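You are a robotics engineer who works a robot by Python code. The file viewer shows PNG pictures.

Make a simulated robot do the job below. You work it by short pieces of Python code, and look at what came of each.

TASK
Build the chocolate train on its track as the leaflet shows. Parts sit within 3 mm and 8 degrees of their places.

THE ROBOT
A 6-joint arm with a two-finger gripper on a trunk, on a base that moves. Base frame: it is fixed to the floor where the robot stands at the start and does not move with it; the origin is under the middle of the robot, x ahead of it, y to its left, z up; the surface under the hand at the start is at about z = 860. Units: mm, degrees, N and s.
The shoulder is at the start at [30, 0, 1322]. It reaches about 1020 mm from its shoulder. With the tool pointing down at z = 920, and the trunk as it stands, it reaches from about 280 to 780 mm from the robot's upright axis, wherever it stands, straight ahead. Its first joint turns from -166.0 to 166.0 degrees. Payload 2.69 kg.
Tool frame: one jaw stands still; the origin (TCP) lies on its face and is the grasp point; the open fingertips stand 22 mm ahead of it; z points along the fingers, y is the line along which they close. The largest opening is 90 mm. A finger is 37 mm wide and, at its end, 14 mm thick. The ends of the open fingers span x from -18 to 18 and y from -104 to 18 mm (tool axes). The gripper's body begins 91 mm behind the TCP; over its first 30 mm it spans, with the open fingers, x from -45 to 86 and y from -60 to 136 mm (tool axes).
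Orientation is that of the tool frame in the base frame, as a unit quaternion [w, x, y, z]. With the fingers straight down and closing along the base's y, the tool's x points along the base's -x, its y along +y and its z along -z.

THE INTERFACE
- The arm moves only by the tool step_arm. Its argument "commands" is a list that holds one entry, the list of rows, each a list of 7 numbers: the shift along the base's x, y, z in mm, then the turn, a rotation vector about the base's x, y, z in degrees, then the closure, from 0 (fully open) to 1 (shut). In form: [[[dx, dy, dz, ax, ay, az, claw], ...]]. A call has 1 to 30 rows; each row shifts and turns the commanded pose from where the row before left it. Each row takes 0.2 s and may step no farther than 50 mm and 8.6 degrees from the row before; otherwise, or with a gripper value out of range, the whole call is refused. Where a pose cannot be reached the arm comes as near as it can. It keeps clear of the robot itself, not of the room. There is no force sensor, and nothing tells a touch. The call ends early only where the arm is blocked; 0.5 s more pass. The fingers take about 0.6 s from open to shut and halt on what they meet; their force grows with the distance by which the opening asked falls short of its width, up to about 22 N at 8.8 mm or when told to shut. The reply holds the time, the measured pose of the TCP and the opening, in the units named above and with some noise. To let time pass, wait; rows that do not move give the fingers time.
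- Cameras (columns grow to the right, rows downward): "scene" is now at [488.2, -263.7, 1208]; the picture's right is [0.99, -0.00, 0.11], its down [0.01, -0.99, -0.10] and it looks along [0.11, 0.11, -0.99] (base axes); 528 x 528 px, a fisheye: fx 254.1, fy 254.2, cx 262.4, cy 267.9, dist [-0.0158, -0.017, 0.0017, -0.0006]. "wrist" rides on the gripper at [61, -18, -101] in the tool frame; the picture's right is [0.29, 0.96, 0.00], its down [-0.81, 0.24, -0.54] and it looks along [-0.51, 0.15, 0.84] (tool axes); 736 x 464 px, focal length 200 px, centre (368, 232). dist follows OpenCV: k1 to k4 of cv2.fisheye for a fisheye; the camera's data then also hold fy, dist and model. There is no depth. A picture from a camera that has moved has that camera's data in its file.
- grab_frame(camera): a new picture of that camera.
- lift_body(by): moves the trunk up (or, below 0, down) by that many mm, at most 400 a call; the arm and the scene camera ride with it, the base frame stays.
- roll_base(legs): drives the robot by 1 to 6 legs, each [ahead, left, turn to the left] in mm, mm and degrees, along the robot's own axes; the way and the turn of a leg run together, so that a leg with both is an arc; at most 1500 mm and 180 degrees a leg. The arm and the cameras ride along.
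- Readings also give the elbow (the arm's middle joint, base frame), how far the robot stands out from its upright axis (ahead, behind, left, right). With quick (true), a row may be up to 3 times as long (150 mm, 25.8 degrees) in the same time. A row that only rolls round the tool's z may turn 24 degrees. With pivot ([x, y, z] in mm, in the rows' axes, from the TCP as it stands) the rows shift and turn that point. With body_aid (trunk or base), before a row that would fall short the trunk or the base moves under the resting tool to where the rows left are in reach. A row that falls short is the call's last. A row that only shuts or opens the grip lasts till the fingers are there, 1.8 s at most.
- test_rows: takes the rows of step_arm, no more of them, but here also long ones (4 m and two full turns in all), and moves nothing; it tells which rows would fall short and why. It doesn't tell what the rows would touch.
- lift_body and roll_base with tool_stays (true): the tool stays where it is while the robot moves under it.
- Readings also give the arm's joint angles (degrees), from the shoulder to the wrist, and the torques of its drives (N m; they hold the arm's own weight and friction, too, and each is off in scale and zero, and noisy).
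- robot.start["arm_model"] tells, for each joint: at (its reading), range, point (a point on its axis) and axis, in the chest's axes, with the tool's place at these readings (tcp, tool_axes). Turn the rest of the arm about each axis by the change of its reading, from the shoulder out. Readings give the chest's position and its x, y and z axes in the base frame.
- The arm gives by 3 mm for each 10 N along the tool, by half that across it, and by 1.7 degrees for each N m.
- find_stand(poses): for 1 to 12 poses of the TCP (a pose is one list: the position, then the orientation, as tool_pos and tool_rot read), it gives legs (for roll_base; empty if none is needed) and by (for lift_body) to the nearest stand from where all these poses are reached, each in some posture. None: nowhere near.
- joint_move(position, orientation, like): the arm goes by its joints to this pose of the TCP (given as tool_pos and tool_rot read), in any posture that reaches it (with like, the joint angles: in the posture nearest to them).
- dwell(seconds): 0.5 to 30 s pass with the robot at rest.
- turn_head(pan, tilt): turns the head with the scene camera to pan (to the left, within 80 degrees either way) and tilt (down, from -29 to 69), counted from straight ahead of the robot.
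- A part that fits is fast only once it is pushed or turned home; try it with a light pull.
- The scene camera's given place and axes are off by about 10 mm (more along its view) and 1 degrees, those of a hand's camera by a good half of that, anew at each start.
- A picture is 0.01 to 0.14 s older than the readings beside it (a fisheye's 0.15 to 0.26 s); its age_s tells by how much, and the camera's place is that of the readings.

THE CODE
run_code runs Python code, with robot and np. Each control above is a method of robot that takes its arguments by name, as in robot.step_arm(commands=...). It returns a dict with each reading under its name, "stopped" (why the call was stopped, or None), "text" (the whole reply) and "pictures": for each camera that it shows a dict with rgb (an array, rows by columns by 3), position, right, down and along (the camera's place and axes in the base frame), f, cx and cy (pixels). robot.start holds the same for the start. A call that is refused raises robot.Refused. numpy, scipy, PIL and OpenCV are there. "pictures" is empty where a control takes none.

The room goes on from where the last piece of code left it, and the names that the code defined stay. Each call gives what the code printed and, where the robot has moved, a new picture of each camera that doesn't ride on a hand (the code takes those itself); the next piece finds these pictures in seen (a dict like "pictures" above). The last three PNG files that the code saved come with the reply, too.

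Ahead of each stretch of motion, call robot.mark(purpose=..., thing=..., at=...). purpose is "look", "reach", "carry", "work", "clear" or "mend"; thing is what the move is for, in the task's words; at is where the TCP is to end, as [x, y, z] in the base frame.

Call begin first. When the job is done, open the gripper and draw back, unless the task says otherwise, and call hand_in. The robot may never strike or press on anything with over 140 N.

Request:
begin()

```text
The code runs in /workdir/runs/start0.
clock: 0.0
tool_pos: [476.3, -389.5, 1146.0]
tool_rot: [-0.001, 0.001, 1.0, 0.001]
grip_width: 89.9
joint angles: [41.1, 39.1, 0.0, 93.6, 0.0, 47.2, -41.1]
joint torques: [-1.8, -28.37, 2.21, -7.22, 0.34, 0.25, -0.45]
elbow: [246.8, -189.0, 1611.3]
trunk travel left (down, up): [-391.0, 149.0]
robot x, y, heading: [2.9, 0.9, -0.4]
stands out: [540.0, 270.0, 270.0, 497.0]
chest position: [3.6, -1.6, 1321.8]
chest axes: [[1.0, 0.0, -0.0028], [0.0, 1.0, 0.0021], [0.0028, -0.0021, 1.0]]
head pan, tilt: [-6.4, -6.0]
at 0 s; pictures: scene
```

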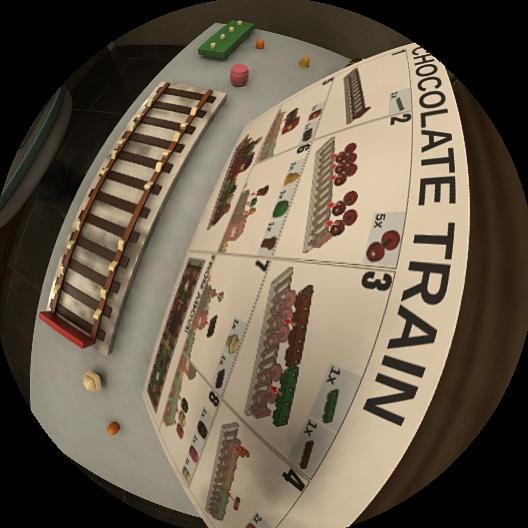

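```python
import pprint
from PIL import Image
s=robot.start
for k,v in s.items():
    if k=='pictures':
        for c,p in v.items():
            print(c,{kk:(vv if kk!='rgb' else vv.shape) for kk,vv in p.items()})
    else:
        print(k,':',v)
w=robot.grab_frame(camera='wrist')
print(w['text'])
p=w['pictures']['wrist']
print({kk:(vv if kk!='rgb' else vv.shape) for kk,vv in p.items()})
Image.fromarray(p['rgb']).resize((1472,928),Image.LANCZOS).save('w0.png')
sc=robot.grab_frame(camera='scene')['pictures']['scene']
Image.fromarray(sc['rgb']).resize((1584,1584),Image.LANCZOS).save('s0.png')
```

```text
stopped : None
text : clock: 0.0
tool_pos: [476.3, -389.5, 1146.0]
tool_rot: [-0.001, 0.001, 1.0, 0.001]
grip_width: 89.9
joint angles: [41.1, 39.1, 0.0, 93.6, 0.0, 47.2, -41.1]
joint torques: [-1.8, -28.37, 2.21, -7.22, 0.34, 0.25, -0.45]
elbow: [246.8, -189.0, 1611.3]
trunk travel left (down, up): [-391.0, 149.0]
robot x, y, heading: [2.9, 0.9, -0.4]
stands out: [540.0, 270.0, 270.0, 497.0]
chest position: [3.6, -1.6, 1321.8]
chest axes: [[1.0, 0.0, -0.0028], [0.0, 1.0, 0.0021], [0.0028, -0.0021, 1.0]]
head pan, tilt: [-6.4, -6.0]
clock : 0.0
tool_pos : [476.3, -389.5, 1146.0]
tool_rot : [-0.001, 0.001, 1.0, 0.001]
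grip_width : 89.9
joint angles : [41.1, 39.1, 0.0, 93.6, 0.0, 47.2, -41.1]
joint torques : [-1.8, -28.37, 2.21, -7.22, 0.34, 0.25, -0.45]
elbow : [246.8, -189.0, 1611.3]
trunk travel left (down, up) : [-391.0, 149.0]
robot x, y, heading : [2.9, 0.9, -0.4]
stands out : [540.0, 270.0, 270.0, 497.0]
chest position : [3.6, -1.6, 1321.8]
chest axes : [[1.0, 0.0, -0.0028], [0.0, 1.0, 0.0021], [0.0028, -0.0021, 1.0]]
head pan, tilt : [-6.4, -6.0]
scene {'position': array([ 488.2, -263.7, 1208. ]), 'right': array([ 9.940e-01, -1.000e-04,  1.096e-01]), 'down': array([ 0.0114, -0.9944, -0.1047]), 'along': array([ 0.109 ,  0.1054, -0.9884]), 'f': 254.1, 'cx': 262.4, 'cy': 267.9, 'fy': 254.2, 'dist': array([-0.0158, -0.017 ,  0.0017, -0.0006]), 'model': 'fisheye', 'age_s': 0.161, 'rgb': (528, 528, 3)}
wrist {'position': array([ 416.3, -407.8, 1248.6]), 'right': array([-0.2892,  0.9573,  0.0029]), 'down': array([0.8093, 0.2429, 0.5348]), 'along': array([ 0.5113,  0.1569, -0.8449]), 'f': 200.1, 'cx': 368.0, 'cy': 232.0, 'age_s': 0.109, 'rgb': (464, 736, 3)}
arm_model : {'at': [41.11, 39.09, 0.0, 93.63, 0.02, 47.16, -41.13], 'range': [[-164.0, 164.0], [-84.0, 118.0], [0.0, 0.0], [2.0, 147.0], [-164.0, 164.0], [-115.0, 115.0], [-172.0, 172.0]], 'point': [[26.8, 2.4, -172.4], [26.4, 2.7, 0.7], [83.9, -47.5, 95.4], [241.4, -185.0, 291.6], [328.0, -260.6, 239.8], [469.4, -384.0, 67.7], [469.8, -384.2, -2.3]], 'axis': [[0.0028, -0.0021, -1.0], [0.6575, 0.7534, 0.0002], [0.0, 0.0, 0.0], [0.6575, 0.7534, 0.0002], [0.5554, -0.4845, -0.6759], [0.6577, 0.7532, 0.0005], [0.0045, -0.0032, -1.0]], 'slides': [False, False, False, False, False, False, False], 'tcp': [470.5, -384.7, -170.3], 'tool_axes': [[-1.0, 0.0, -0.0045], [0.0, 1.0, -0.0032], [0.0045, -0.0032, -1.0]]}
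taken
{'position': array([ 416.3, -407.8, 1248.6]), 'right': array([-0.2892,  0.9573,  0.0029]), 'down': array([0.8093, 0.2429, 0.5348]), 'along': array([ 0.5113,  0.1569, -0.8449]), 'f': 200.1, 'cx': 368.0, 'cy': 232.0, 'age_s': 0.109, 'rgb': (464, 736, 3)}
at 0 s; pictures: w0.png, s0.png
```

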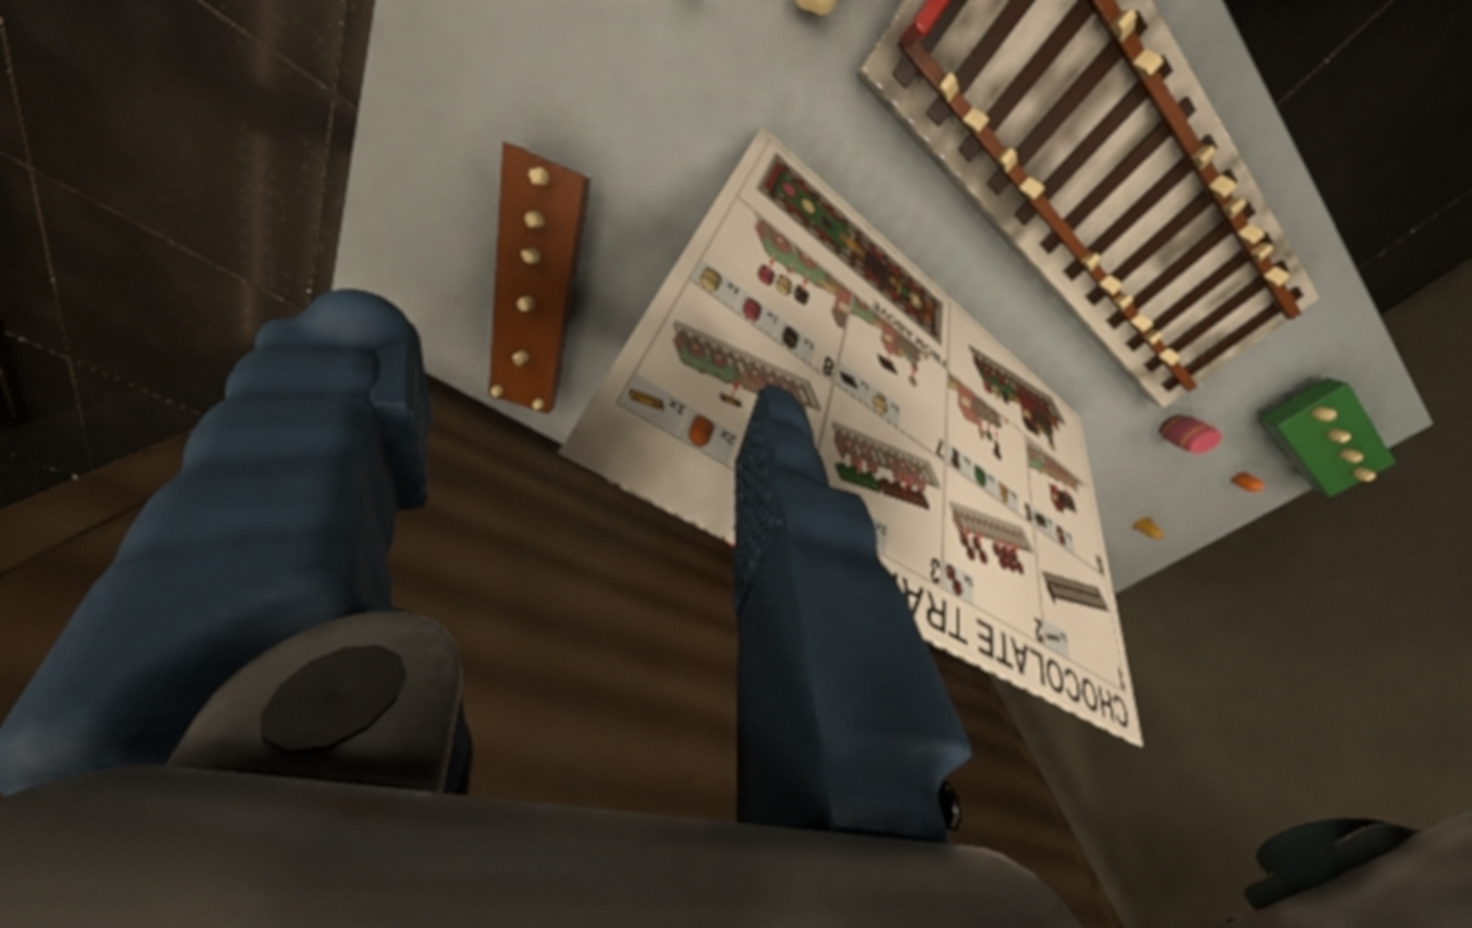

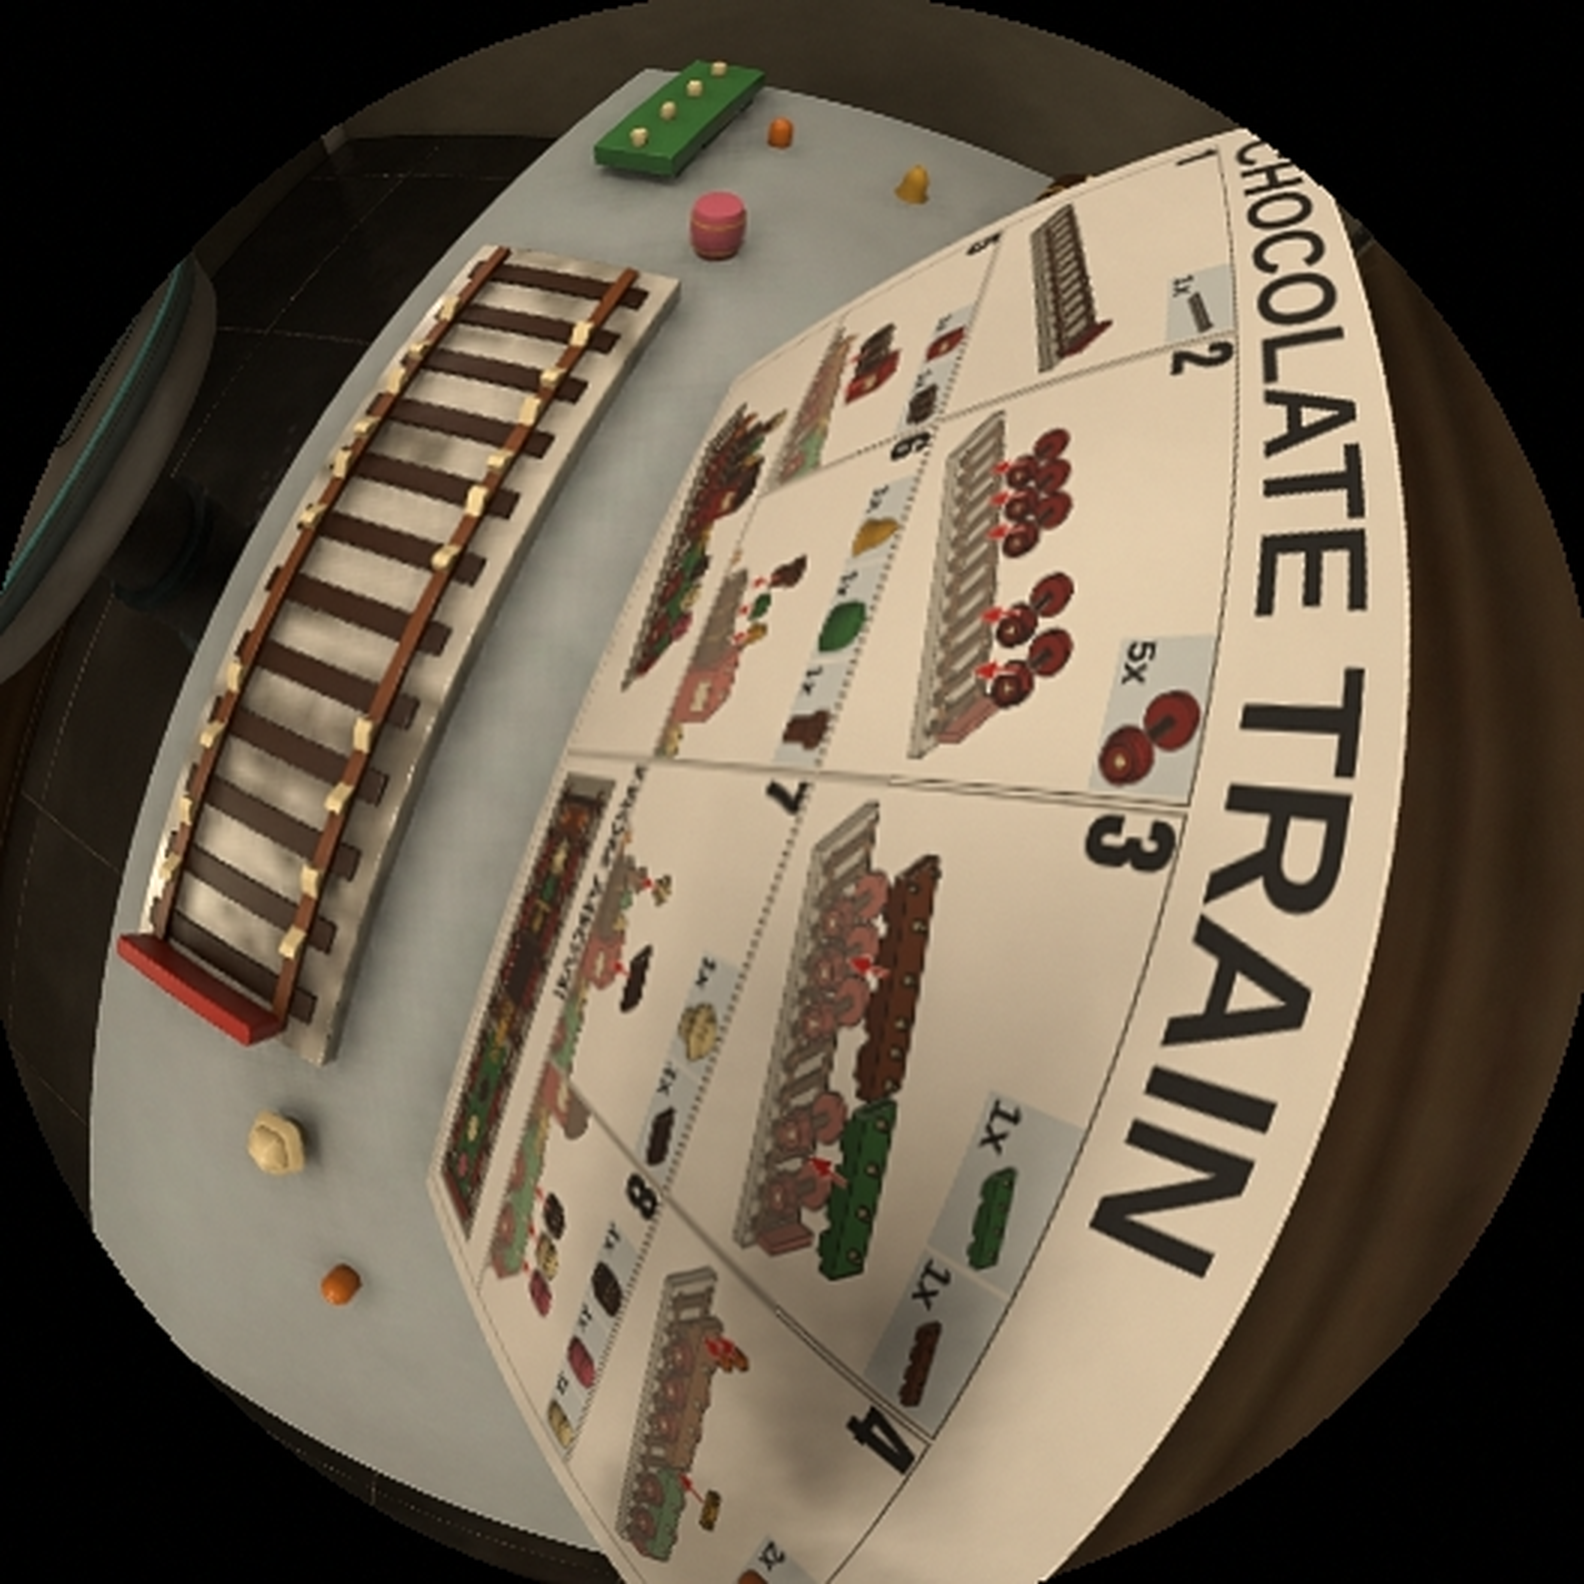

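```python
import cv2
from scipy.spatial.transform import Rotation as Rot
def camR(p):
    R=np.array([p['right'],p['down'],p['along']],float)
    u,s,vt=np.linalg.svd(R); return u@vt
def proj(p,P):
    P=np.asarray(P,float); sh=P.shape[:-1]
    X=(P.reshape(-1,3)-np.array(p['position']))@camR(p).T
    if p.get('model')=='fisheye':
        r=np.hypot(X[:,0],X[:,1]); th=np.arctan2(r,X[:,2]); k=p['dist']
        td=th*(1+k[0]*th**2+k[1]*th**4+k[2]*th**6+k[3]*th**8)
        s=td/np.maximum(r,1e-9)
        uv=np.c_[p['f']*X[:,0]*s+p['cx'],p['fy']*X[:,1]*s+p['cy']]
        uv[th>1.4]=-1e4
    else:
        uv=np.c_[p['f']*X[:,0]/X[:,2]+p['cx'],p['f']*X[:,1]/X[:,2]+p['cy']]
        uv[X[:,2]<=1]=-1e4
    return uv.reshape(sh+(2,))
def ray(p,uv):
    uv=np.atleast_2d(np.asarray(uv,float))
    if p.get('model')=='fisheye':
        a=(uv[:,0]-p['cx'])/p['f']; b=(uv[:,1]-p['cy'])/p['fy']; td=np.hypot(a,b); th=td.copy(); k=p['dist']
        for _ in range(20):
            f=th*(1+k[0]*th**2+k[1]*th**4+k[2]*th**6+k[3]*th**8)-td
            d=1+3*k[0]*th**2+5*k[1]*th**4+7*k[2]*th**6+9*k[3]*th**8
            th-=f/d
        s=np.sin(th)/np.maximum(td,1e-9)
        X=np.c_[a*s,b*s,np.cos(th)]
    else:
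        X=np.c_[(uv[:,0]-p['cx'])/p['f'],(uv[:,1]-p['cy'])/p['f'],np.ones(len(uv))]
        X/=np.linalg.norm(X,axis=1)[:,None]
    return X@camR(p)
def onz(p,uv,z):
    d=ray(p,uv); o=np.array(p['position'],float)
    return o+d*((z-o[2])/d[:,2])[:,None]
def tri(obs):
    A=np.zeros((3,3));b=np.zeros(3)
    for p,uv in obs:
        d=ray(p,uv)[0];M=np.eye(3)-np.outer(d,d);A+=M;b+=M@np.array(p['position'])
    X=np.linalg.solve(A,b)
    return X,[np.round(proj(p,X)-np.array(uv),1).tolist() for p,uv in obs]
def topview(p,z,x0,x1,y0,y1,s=1.0,grid=50):
    # picture up = +x, picture left = +y
    W=int((y1-y0)*s);H=int((x1-x0)*s)
    yy=y1-(np.arange(W)+.5)/s; xx=x1-(np.arange(H)+.5)/s
    P=np.stack([np.repeat(xx[:,None],W,1),np.repeat(yy[None],H,0),np.full((H,W),z)],-1)
    uv=proj(p,P).astype(np.float32)
    im=cv2.remap(p['rgb'],uv[...,0],uv[...,1],cv2.INTER_CUBIC)
    im=np.ascontiguousarray(im)
    if grid:
        for x in np.arange(np.ceil(x0/grid)*grid,x1,grid):
            r=int((x1-x)*s); cv2.putText(im,str(int(x)),(0,r),0,.45,(0,255,255),1)
            for y in np.arange(np.ceil(y0/grid)*grid,y1,grid):
                c=int((y1-y)*s); cv2.drawMarker(im,(c,r),(0,255,255),0,5,1)
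        for y in np.arange(np.ceil(y0/grid)*grid,y1,grid):
            c=int((y1-y)*s); cv2.putText(im,str(int(y)),(c-12,12),0,.4,(0,255,255),1)
    return im
def save(im,n): Image.fromarray(im).save(n)
S0=sc;W0=p
save(topview(S0,860,100,900,-750,500,1.2),'t0.png')
save(topview(W0,860,100,900,-750,500,1.2),'t1.png')
```

```text
at 0 s; pictures: t0.png, t1.png
```

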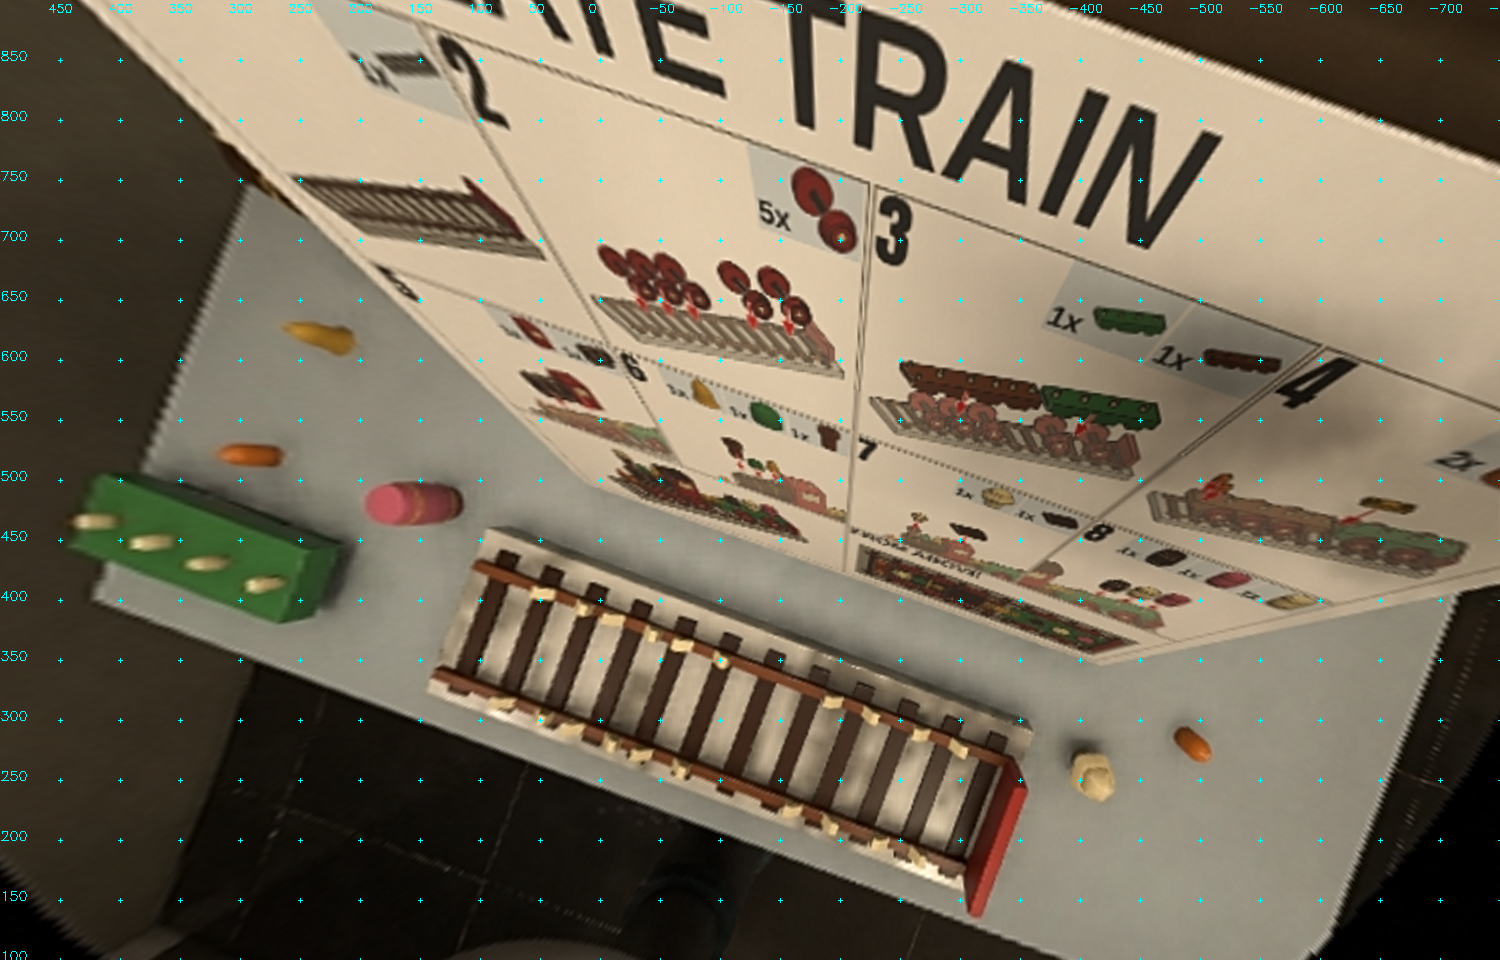

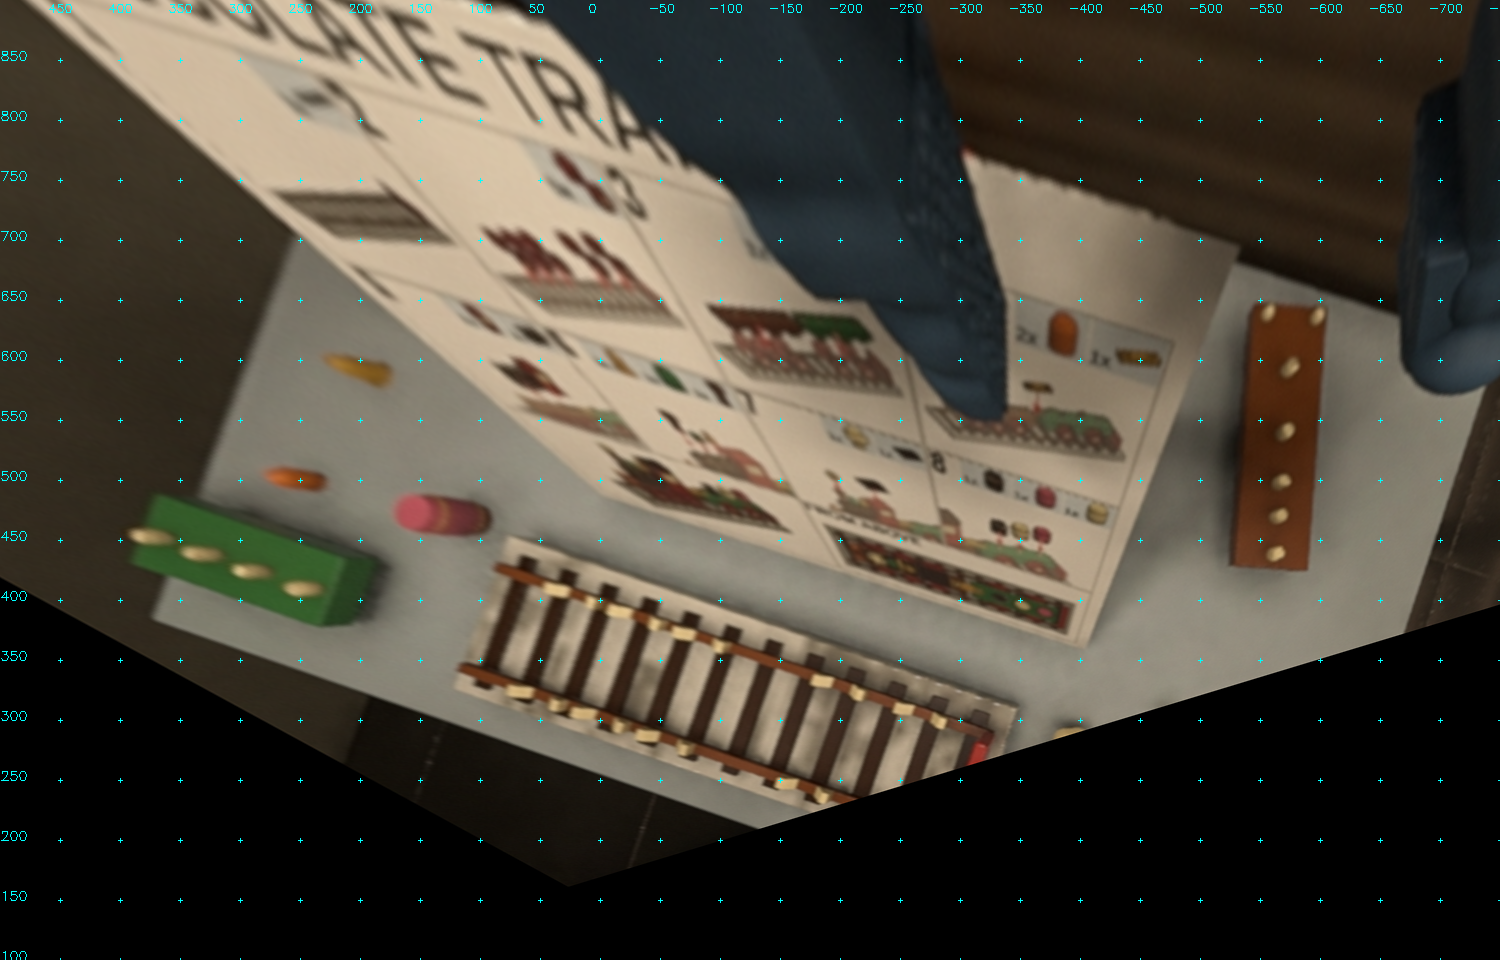

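```python
def U(x,y,s): return ((x+.5)/s-.5,(y+.5)/s-.5)
pts={'BL':((730,380),(1082,415)),'BR':((428,1180),(765,128)),'TL':((1250,128),(1142,745)),'3':((1130,842),(936,571)),'2':((1200,358),(1040,628)),'8':((642,1197),(828,366)),'7':((785,795),(942,447)),
'trk1':((681,280),(1165,406)),'trk2':((486,246),(1318,297)),'trk3':((328,1062),(862,70)),'tabFL':((645,70),(1432,424))}
for k,(a,b) in pts.items():
    X,r=tri([(S0,U(*a,3)),(W0,U(*b,2))]); print(k,X.round(0),r)
```

```text
BL [494.  44. 817.] [[-0.5, -0.4], [-0.6, 0.2]]
BR [ 363. -401.  895.] [[1.2, 0.7], [1.0, -1.2]]
TL [ 608.  -91. 1139.] [[-2.3, 3.6], [3.5, 4.4]]
3 [ 549. -257. 1099.] [[-13.1, -2.0], [-2.4, 5.6]]
2 [ 591. -144. 1088.] [[-12.9, 2.0], [-0.6, 8.0]]
8 [ 471. -339. 1035.] [[-1.5, -0.7], [-0.8, 0.8]]
7 [ 506. -240. 1019.] [[-3.5, -1.5], [-1.8, 1.5]]
trk1 [457. 160. 794.] [[0.4, 0.4], [0.8, -0.1]]
trk2 [315. 171. 829.] [[1.1, 1.9], [4.9, -0.3]]
trk3 [ 317. -350.  895.] [[1.5, 1.0], [1.8, -1.8]]
tabFL [373. 642. 736.] [[0.2, 1.9], [5.4, 1.2]]
at 0 s; pictures: none, as the robot has not moved
```

```python
def pl(p,a,b,s): 
    n=np.cross(ray(p,U(*a,s))[0],ray(p,U(*b,s))[0]); return n/np.linalg.norm(n)
h=np.cross(pl(S0,(730,380),(428,1180),3),pl(S0,(1235,340),(930,1440),3));h/=np.linalg.norm(h)
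v=np.cross(pl(S0,(730,380),(1200,145),3),pl(S0,(428,1180),(615,1565),3));v/=np.linalg.norm(v)
if h[1]>0:h=-h
if v[2]<0:v=-v
print(h,v,h@v)
BL=onz(S0,U(730,380,3),862)[0];BR=onz(S0,U(428,1180,3),862)[0];print(BL,BR,np.linalg.norm(BR-BL))
def planeview(p,O,ex,ey,u0,u1,v0,v1,s):
    uu=u0+(np.arange(int((u1-u0)*s))+.5)/s; vv=v1-(np.arange(int((v1-v0)*s))+.5)/s
    P=O+uu[None,:,None]*ex+vv[:,None,None]*ey
    uv=proj(p,P).astype(np.float32)
    return cv2.remap(p['rgb'],uv[...,0],uv[...,1],cv2.INTER_CUBIC)
v2=v-h*(h@v);v2/=np.linalg.norm(v2)
save(planeview(S0,BL,h,v2,-10,460,-10,330,3.4),'l0.png')
```

```text
[-0.33011458 -0.94387172 -0.01142522] [ 0.46661114 -0.18661805  0.86455061] 0.012230672486667689
[494.15768129   7.77681292 862.        ] [ 347.62969442 -414.90674913  862.        ] 447.3609779226082
at 0 s; pictures: l0.png
```

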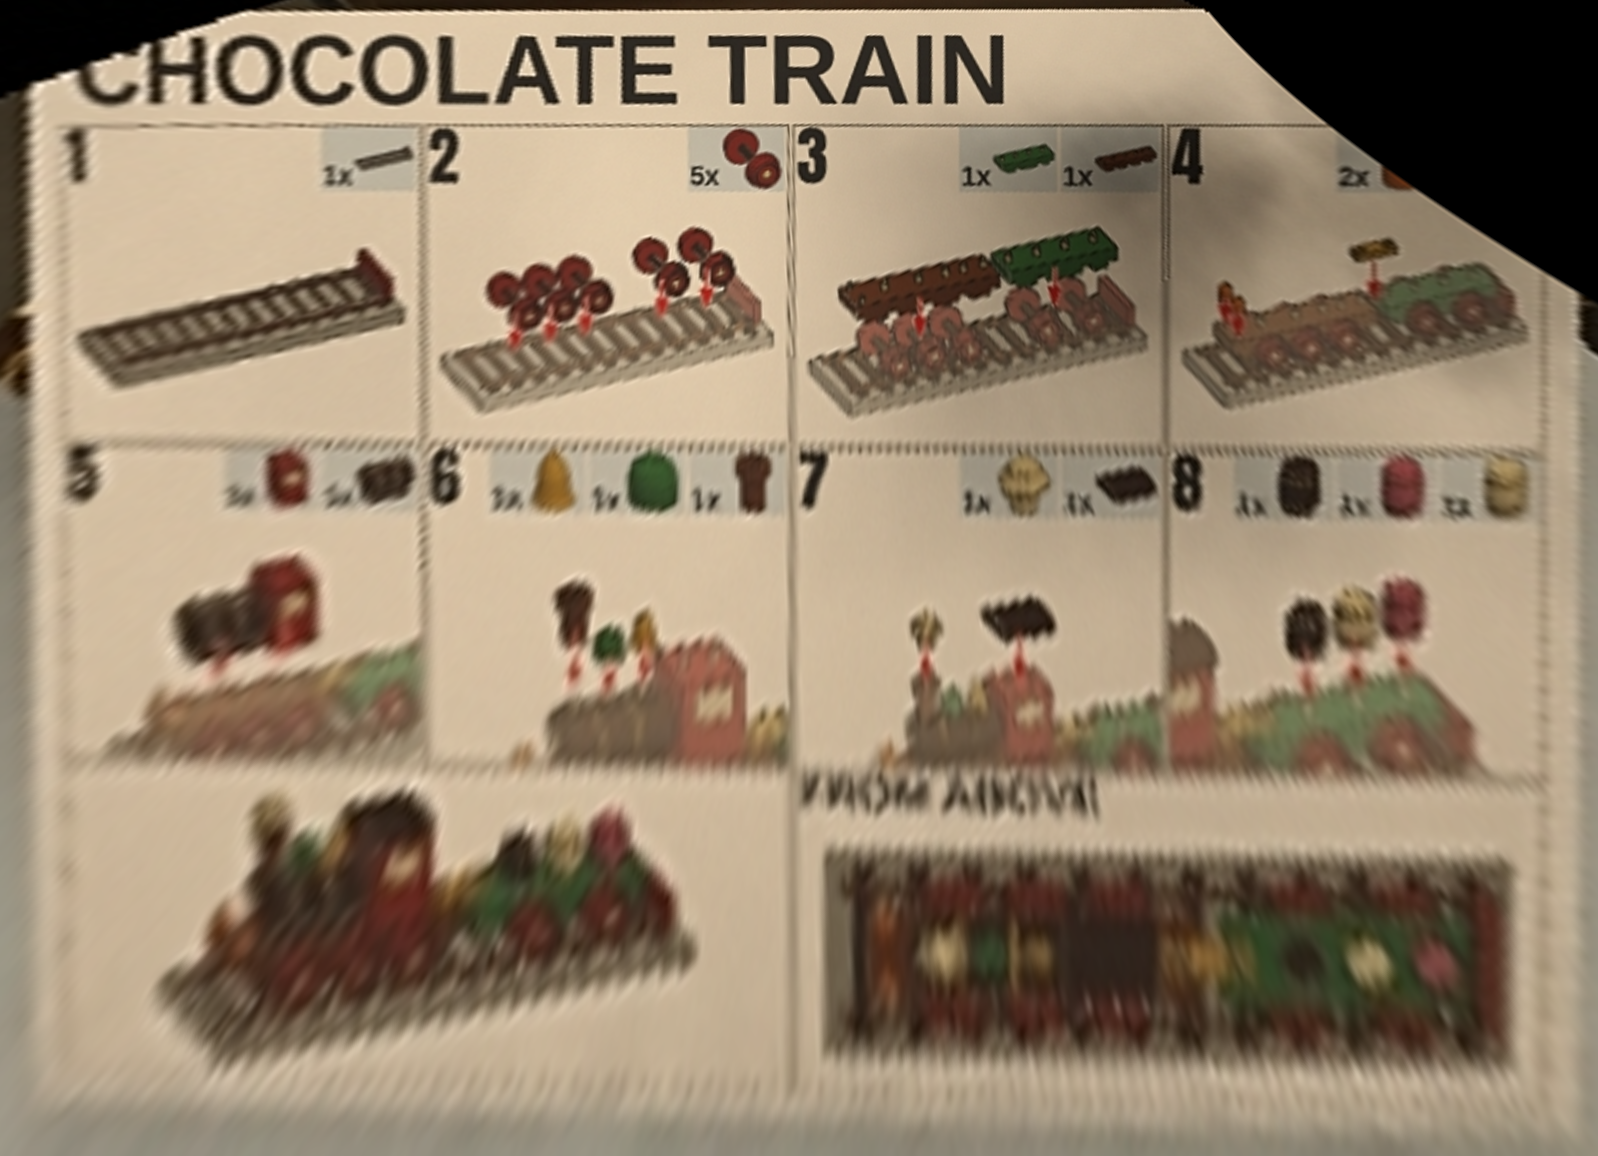

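```python
robot.mark(purpose='look',thing='train parts behind the leaflet',at=[476,-390,1291])
r=robot.lift_body(by=145)
print(r['text'])
S1=robot.grab_frame(camera='scene')['pictures']['scene']
W1=robot.grab_frame(camera='wrist')['pictures']['wrist']
print({kk:(vv if kk!='rgb' else vv.shape) for kk,vv in S1.items()})
def up(p,n,s): Image.fromarray(p['rgb']).resize((int(p['rgb'].shape[1]*s),int(p['rgb'].shape[0]*s)),Image.LANCZOS).save(n)
up(S1,'s.png',3);up(W1,'w.png',2)
```

```text
clock: 2.3
tool_pos: [476.6, -388.9, 1290.0]
tool_rot: [-0.001, 0.001, 1.0, 0.001]
grip_width: 89.9
joint angles: [41.1, 39.1, 0.0, 93.7, 0.0, 47.2, -41.2]
joint torques: [-2.08, -28.92, 2.53, -7.21, 0.24, 0.28, -0.46]
elbow: [245.1, -186.3, 1759.3]
trunk travel left (down, up): [-536.0, 4.0]
robot x, y, heading: [2.9, 0.9, -0.4]
stands out: [540.0, 270.0, 270.0, 497.0]
chest position: [4.2, -2.7, 1467.1]
chest axes: [[1.0, 0.0, -0.0029], [0.0, 1.0, 0.0022], [0.0029, -0.0022, 1.0]]
head pan, tilt: [-6.4, -6.0]
{'position': array([ 488.3, -264.1, 1352.7]), 'right': array([ 9.941e-01, -3.000e-04,  1.083e-01]), 'down': array([ 0.0112, -0.9943, -0.1061]), 'along': array([ 0.1077,  0.1067, -0.9884]), 'f': 254.1, 'cx': 262.4, 'cy': 267.9, 'fy': 254.2, 'dist': array([-0.0158, -0.017 ,  0.0017, -0.0006]), 'model': 'fisheye', 'age_s': 0.178, 'rgb': (528, 528, 3)}
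at 2 s; pictures: scene, s.png, w.png
```

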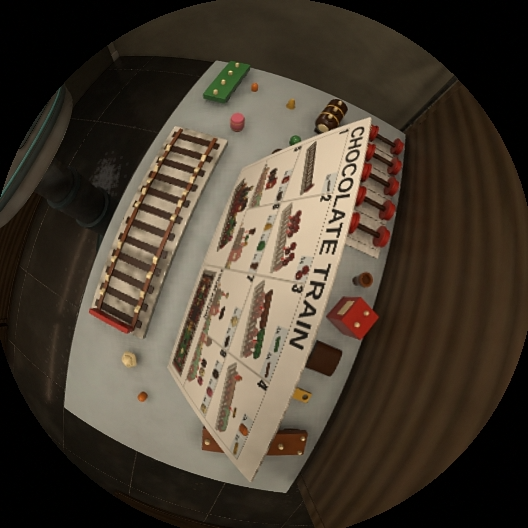

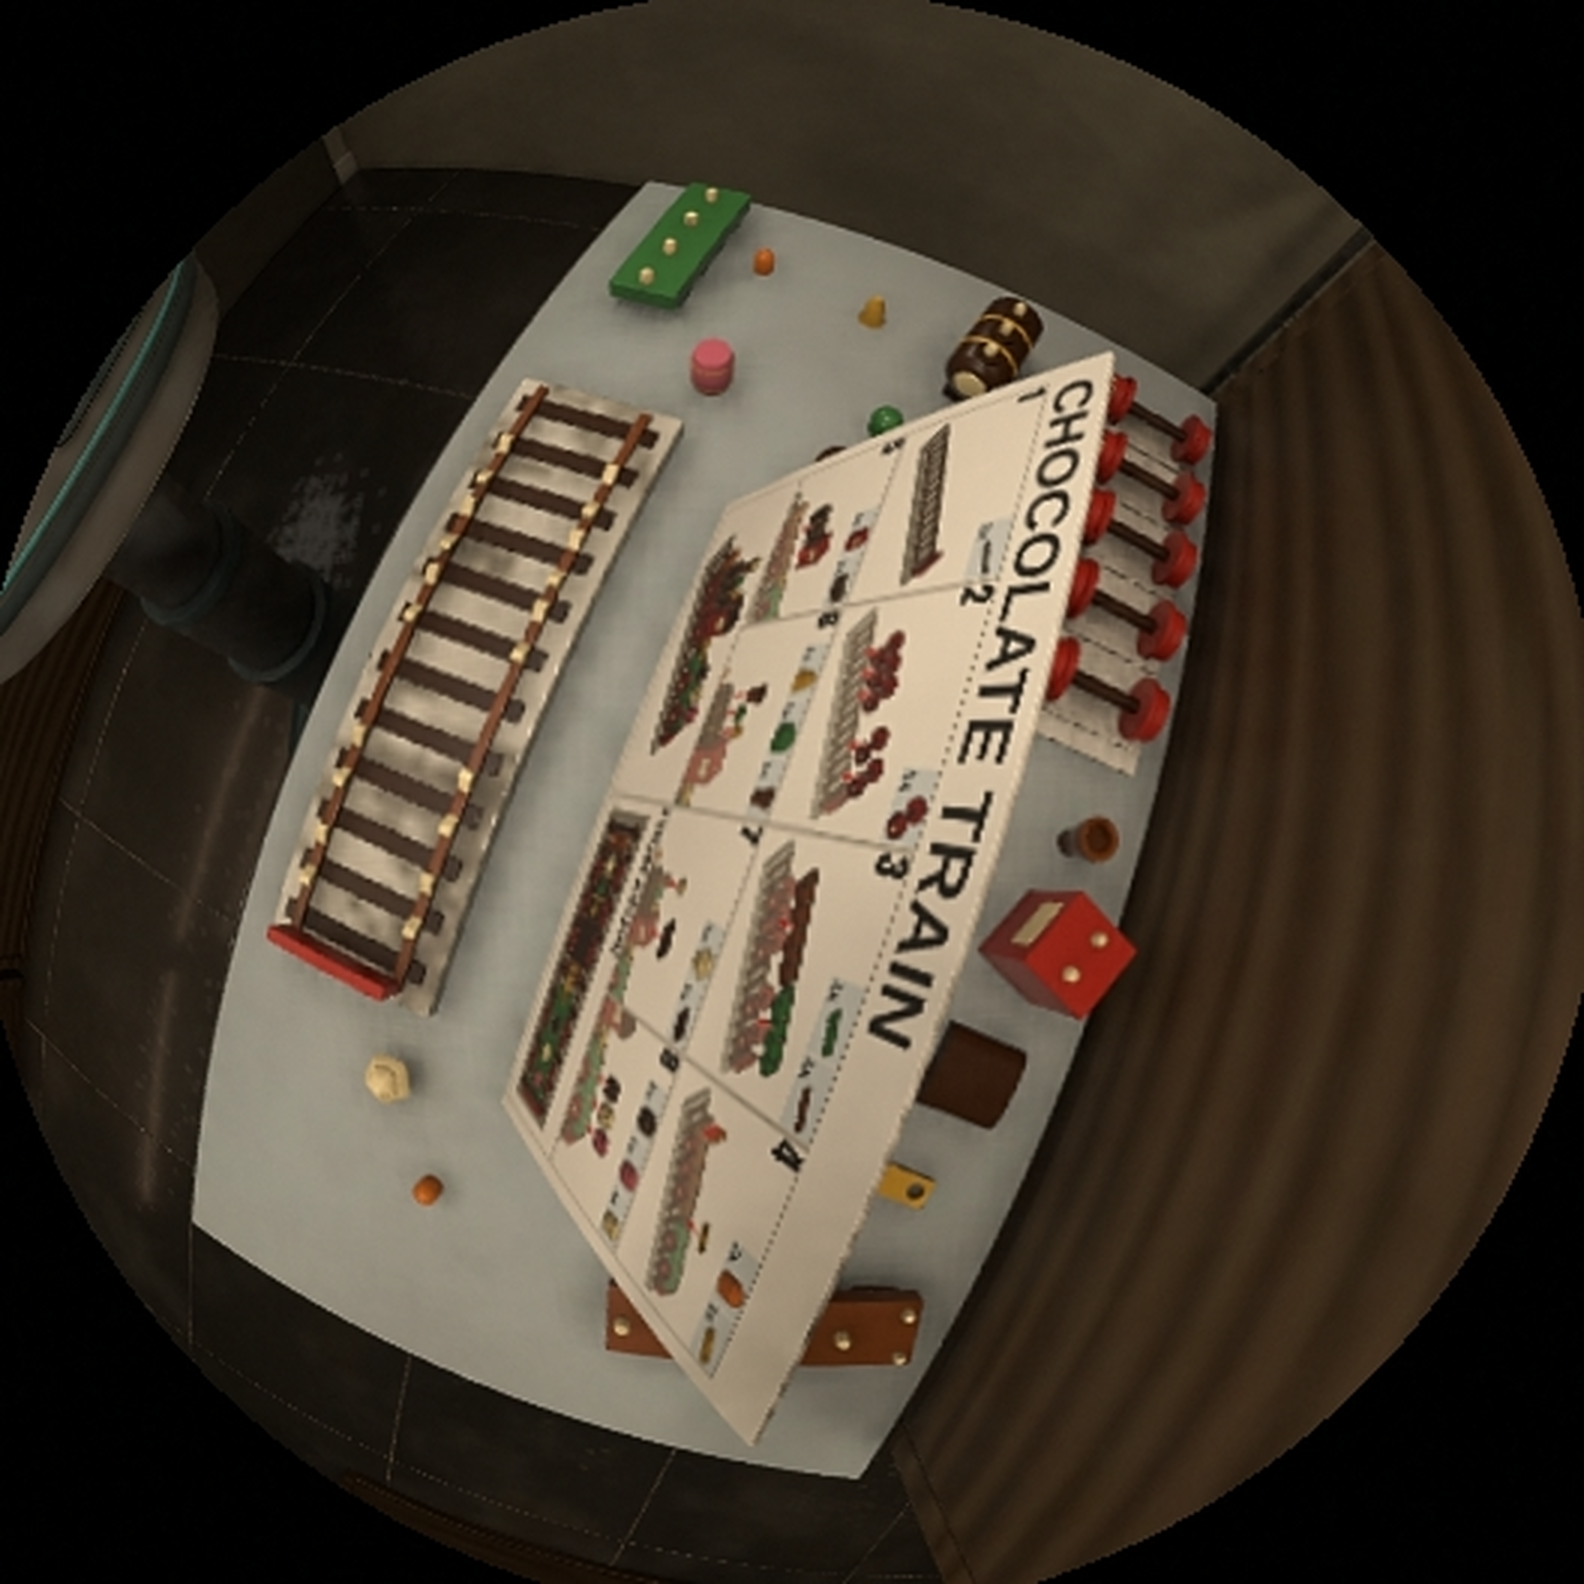

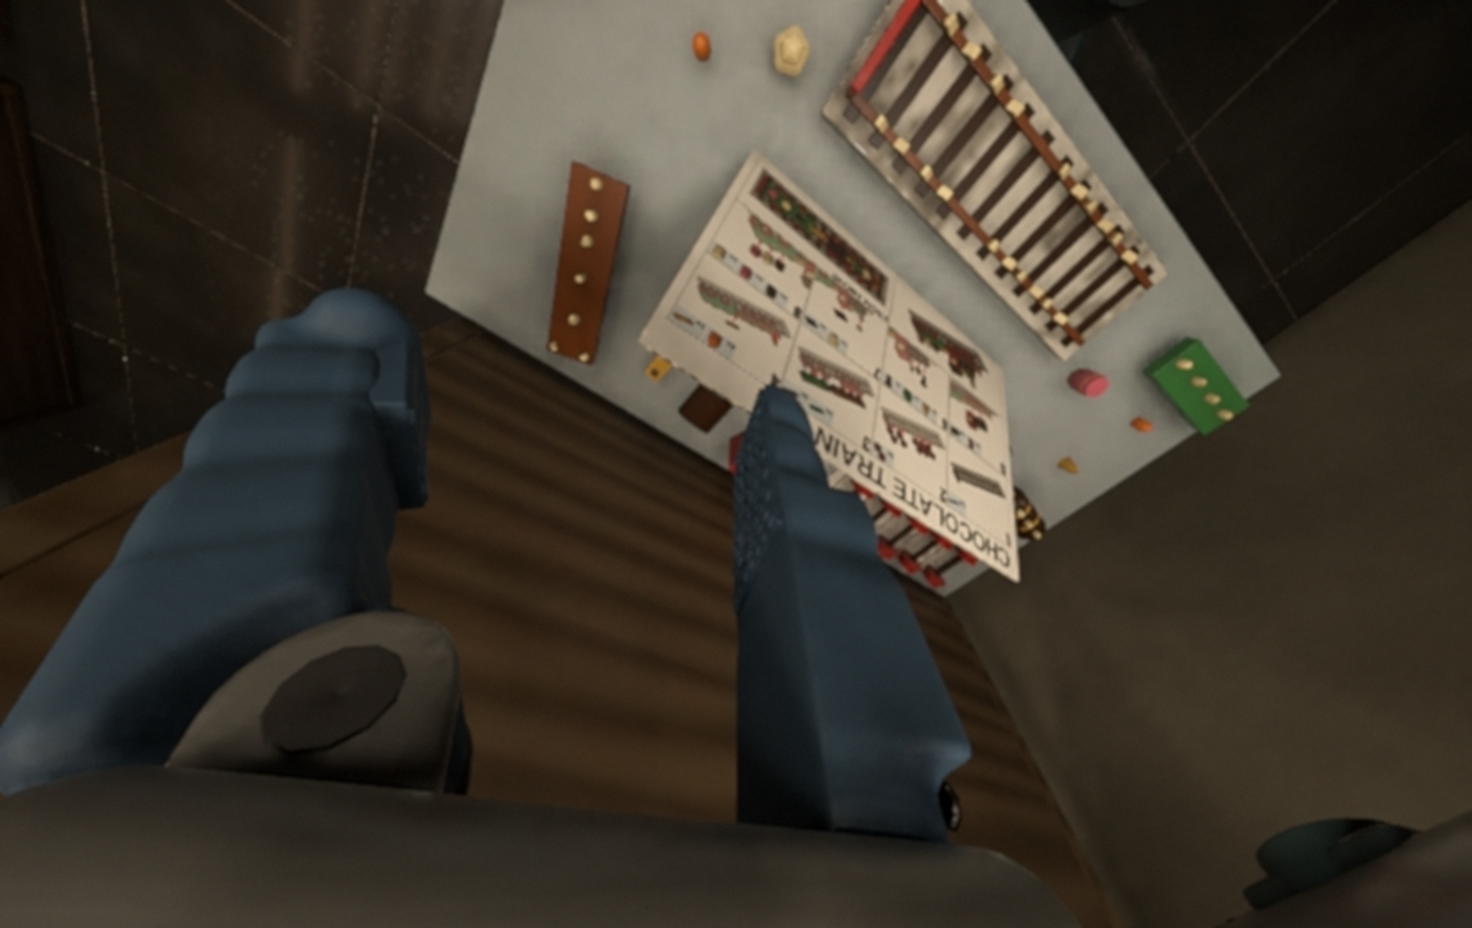

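```python
pts={'BL':((730,380),(727,500)),'BR':((428,1180),(503,1100)),'TL':((1250,128),(1113,352)),'3':((1130,842),(890,866)),'2':((1200,358),(974,596)),'8':((642,1197),(669,1059)),'7':((785,795),(751,833)),'1':((1196,155),(1031,394)),'4':((882,1440),(787,1155)),
'trk1':((681,280),(684,420)),'trk2':((486,246),(524,379)),'trk3':((328,1062),(433,1015)),'tabFL':((645,70),(648,182)),'tabFR':((95,1235),(193,1222)),'lamp':((340,1284),(427,1189)),'lamp2':((780,132),(763,261)),'steam':((276,1143),(386,1078)),'pinktop':((719,208),(713,352))}
for k,(a,b) in pts.items():
    X,r=tri([(S0,U(*a,3)),(S1,U(*b,3))]); print(k,X.round(0),r)
save(topview(S1,860,0,1000,-850,500,1.15),'t0.png')
```

```text
BL [496.  10. 860.] [[1.0, 0.0], [-0.8, -0.0]]
BR [ 358. -404.  888.] [[-0.1, -0.1], [0.1, 0.1]]
TL [ 655.  -32. 1121.] [[4.4, 2.9], [-3.2, -2.1]]
3 [ 547. -258. 1114.] [[-0.1, -0.8], [0.0, 0.3]]
2 [ 581. -163. 1113.] [[-0.3, -0.3], [0.1, 0.1]]
8 [ 473. -336. 1043.] [[-0.1, -0.0], [0.0, 0.0]]
7 [ 509. -241. 1015.] [[-0.1, -0.1], [0.1, 0.1]]
1 [ 616.  -66. 1114.] [[-0.0, -0.0], [0.0, 0.0]]
4 [ 514. -353. 1114.] [[0.6, -0.2], [-0.3, 0.1]]
trk1 [464.  55. 898.] [[0.2, -0.0], [-0.2, 0.0]]
trk2 [342. 100. 896.] [[-0.3, 0.1], [0.3, -0.1]]
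trk3 [ 316. -348.  898.] [[0.1, 0.1], [-0.0, -0.1]]
tabFL [406. 380. 880.] [[0.1, -0.0], [-0.1, 0.0]]
tabFR [  -5. -579.  814.] [[2.3, 6.6], [-2.0, -5.7]]
lamp [ 299. -471.  893.] [[-0.0, -0.0], [0.0, 0.0]]
lamp2 [517. 237. 894.] [[0.1, 0.0], [-0.1, -0.0]]
steam [ 281. -393.  900.] [[-0.1, -0.1], [0.0, 0.1]]
pinktop [482. 112. 909.] [[0.2, 0.0], [-0.2, -0.0]]
at 2 s; pictures: t0.png
```

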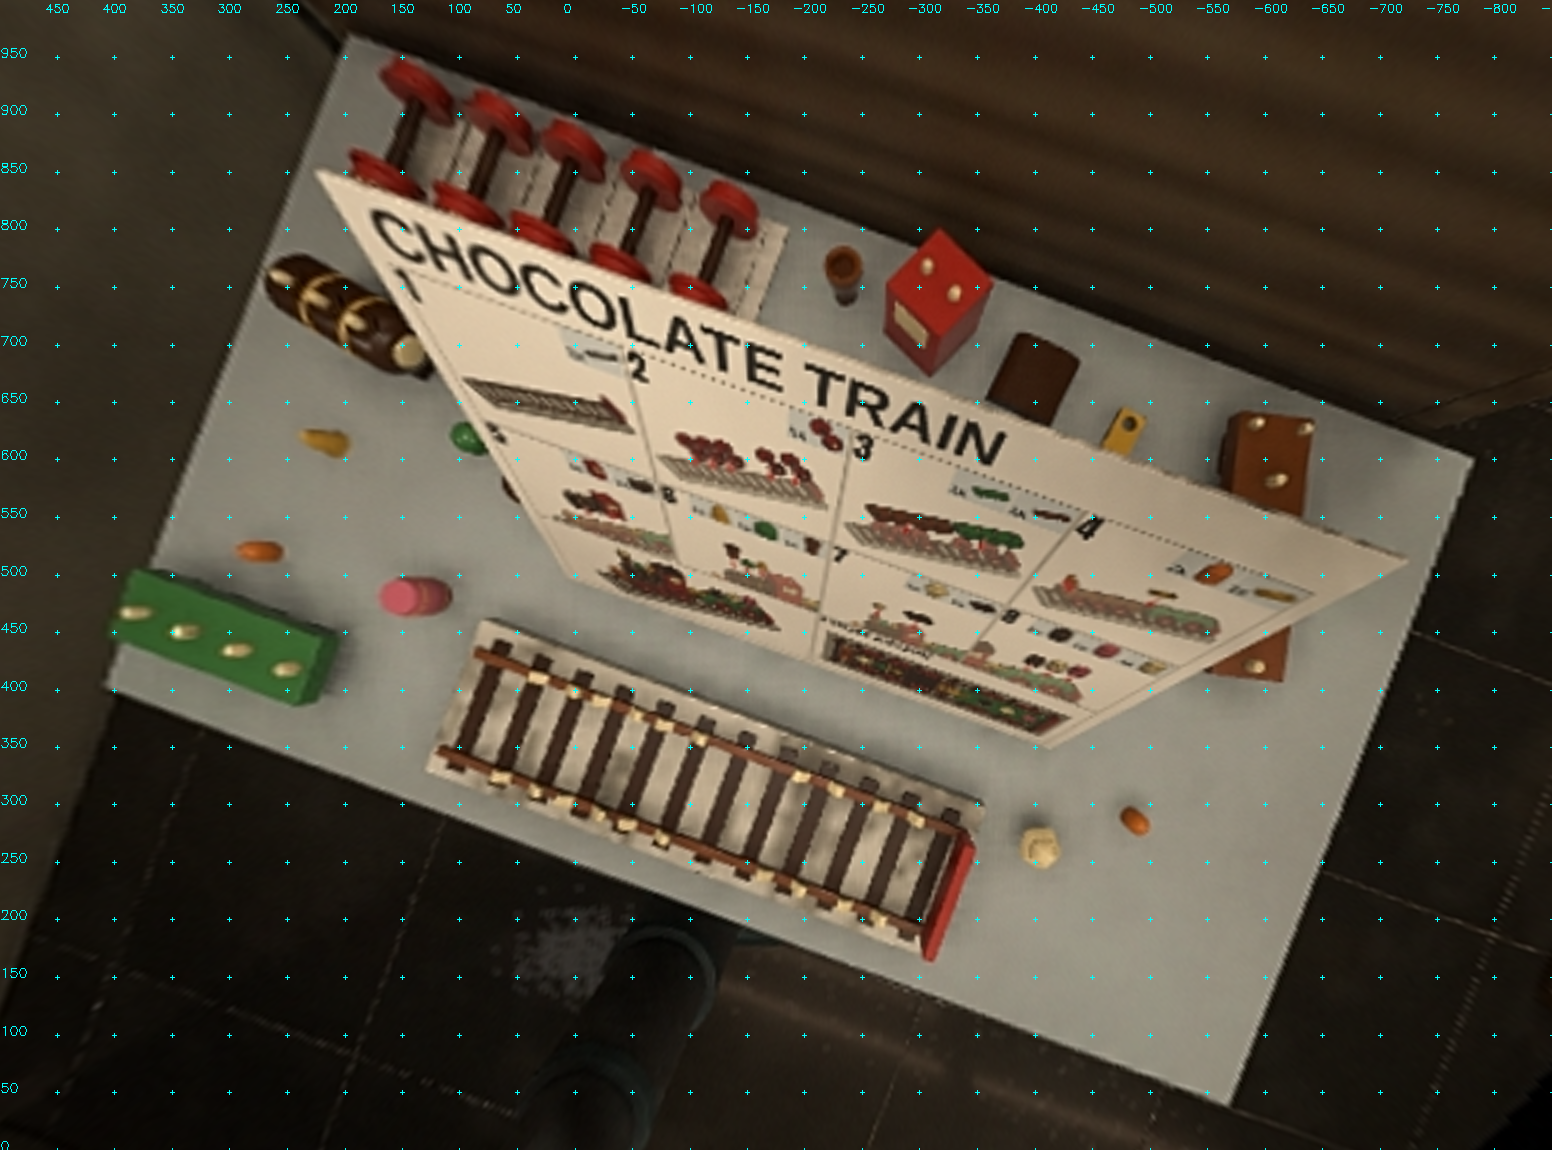

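```python
pts={'BL':((1082,415),(1001,365)),'BR':((765,128),(755,152)),'TL':((1142,745),(1020,581)),'TR':((560,452),(641,341)),
'trk1':((1165,406),(1067,359)),'trk2':((1318,297),(1167,273)),'trk3':((862,70),(823,111)),'tabFL':((1432,424),(1280,376)),'peg':((538,175),(596,184)),'peg2':((520,357),(573,319)),'ch':((504,143),(573,162)),'lamp2':((1248,482),(1142,424))}
for k,(a,b) in pts.items():
    X,r=tri([(W0,U(*a,2)),(W1,U(*b,2))]); print(k,X.round(0),r)
for rows in ([[10,125,0,0,0,0,0],[0,0,60,0,0,0,0]],[[0,250,0,0,0,0,0]],[[-200,390,0,0,0,0,0],[0,0,-400,0,0,0,0],[-50,0,0,0,0,0,0],[-50,0,0,0,0,0,0]]):
    r=robot.test_rows(commands=[rows]); print(r['text']); print([k for k in r])
```

```text
BL [477. -44. 902.] [[0.2, -0.2], [-0.1, 0.2]]
BR [ 364. -403.  892.] [[-0.8, -0.6], [0.6, 0.4]]
TL [ 631.  -54. 1121.] [[0.1, -0.0], [-0.1, 0.0]]
TR [ 504. -447. 1125.] [[-0.7, -0.5], [0.4, 0.3]]
trk1 [449.  45. 885.] [[0.3, -0.3], [-0.2, 0.2]]
trk2 [332.  81. 889.] [[0.2, -0.2], [-0.1, 0.1]]
trk3 [ 313. -350.  876.] [[-0.5, -0.9], [0.4, 0.6]]
tabFL [385. 353. 870.] [[-0.0, 0.0], [0.0, -0.0]]
peg [ 436. -556.  878.] [[-0.1, -0.7], [0.0, 0.5]]
peg2 [ 580. -565.  885.] [[-0.7, -0.8], [0.5, 0.6]]
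ch [ 424. -583.  873.] [[-0.0, -0.6], [0.0, 0.4]]
lamp2 [496. 219. 880.] [[0.1, -0.1], [-0.1, 0.1]]
every row is in reach
['stopped', 'text', 'every row is in reach', 'pictures']
every row is in reach
['stopped', 'text', 'every row is in reach', 'pictures']
would fall short: row 1, 2, 3, 4 (row 1: joint 3 at its end (1 is at the shoulder); short by 85.0 mm and 0.0 degrees; no clear posture reaches the last pose from here; it does with the base -71.0 mm ahead and 71.0 to the left; with body_aid the robot looks for a place from which the rows are in reach)
['stopped', 'text', 'would fall short', 'pictures']
at 2 s; pictures: scene
```

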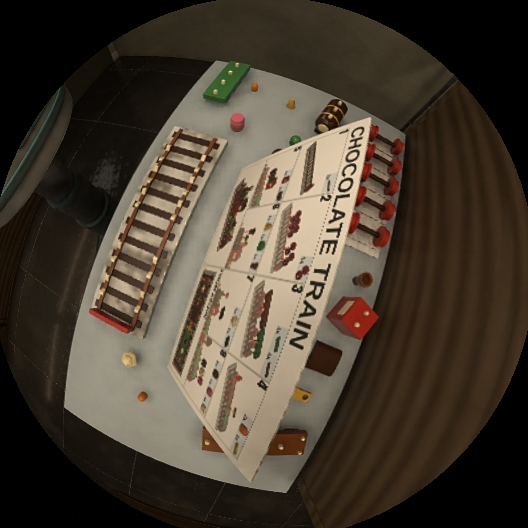

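```python
def crop(p,x0,y0,x1,y1,s,g=1.0,grid=0):
    im=p['rgb'][y0:y1,x0:x1].astype(np.float32)/255
    im=cv2.resize(im,None,fx=s,fy=s,interpolation=cv2.INTER_CUBIC)
    im=(np.clip(im,0,1)**(1/g)*255).astype(np.uint8)
    if grid:
        for x in range((x0//grid+1)*grid,x1,grid):
            c=int((x-x0+.5)*s); cv2.line(im,(c,0),(c,6),(0,255,255),1); cv2.putText(im,str(x),(c-12,18),0,.4,(0,255,255),1)
            for y in range((y0//grid+1)*grid,y1,grid):
                cv2.drawMarker(im,(c,int((y-y0+.5)*s)),(0,255,255),0,3,1)
        for y in range((y0//grid+1)*grid,y1,grid):
            c=int((y-y0+.5)*s); cv2.putText(im,str(y),(0,c+4),0,.4,(0,255,255),1)
    return im
def avg(cam,n=6):
    ps=[robot.grab_frame(camera=cam)['pictures'][cam] for _ in range(n)]
    p=dict(ps[-1]); p['rgb']=np.mean([q['rgb'].astype(np.float32) for q in ps],0).round().astype(np.uint8)
    for k in ('position','right','down','along'): p[k]=np.mean([q[k] for q in ps],0)
    p['spread']=np.std([q['position'] for q in ps],0)
    return p
S1=avg('scene');W1=avg('wrist');print(S1['spread'],W1['spread'])
save(crop(W1,0,100,736,464,2,2.0),'a.png')
save(crop(S1,190,50,420,280,6,1.3),'b.png')
save(crop(S1,0,60,250,420,4,1.8),'c.png')
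```

```text
[0.00000000e+00 5.68434189e-14 0.00000000e+00] [0.00000000e+00 5.68434189e-14 0.00000000e+00]
at 2 s; pictures: a.png, b.png, c.png
```

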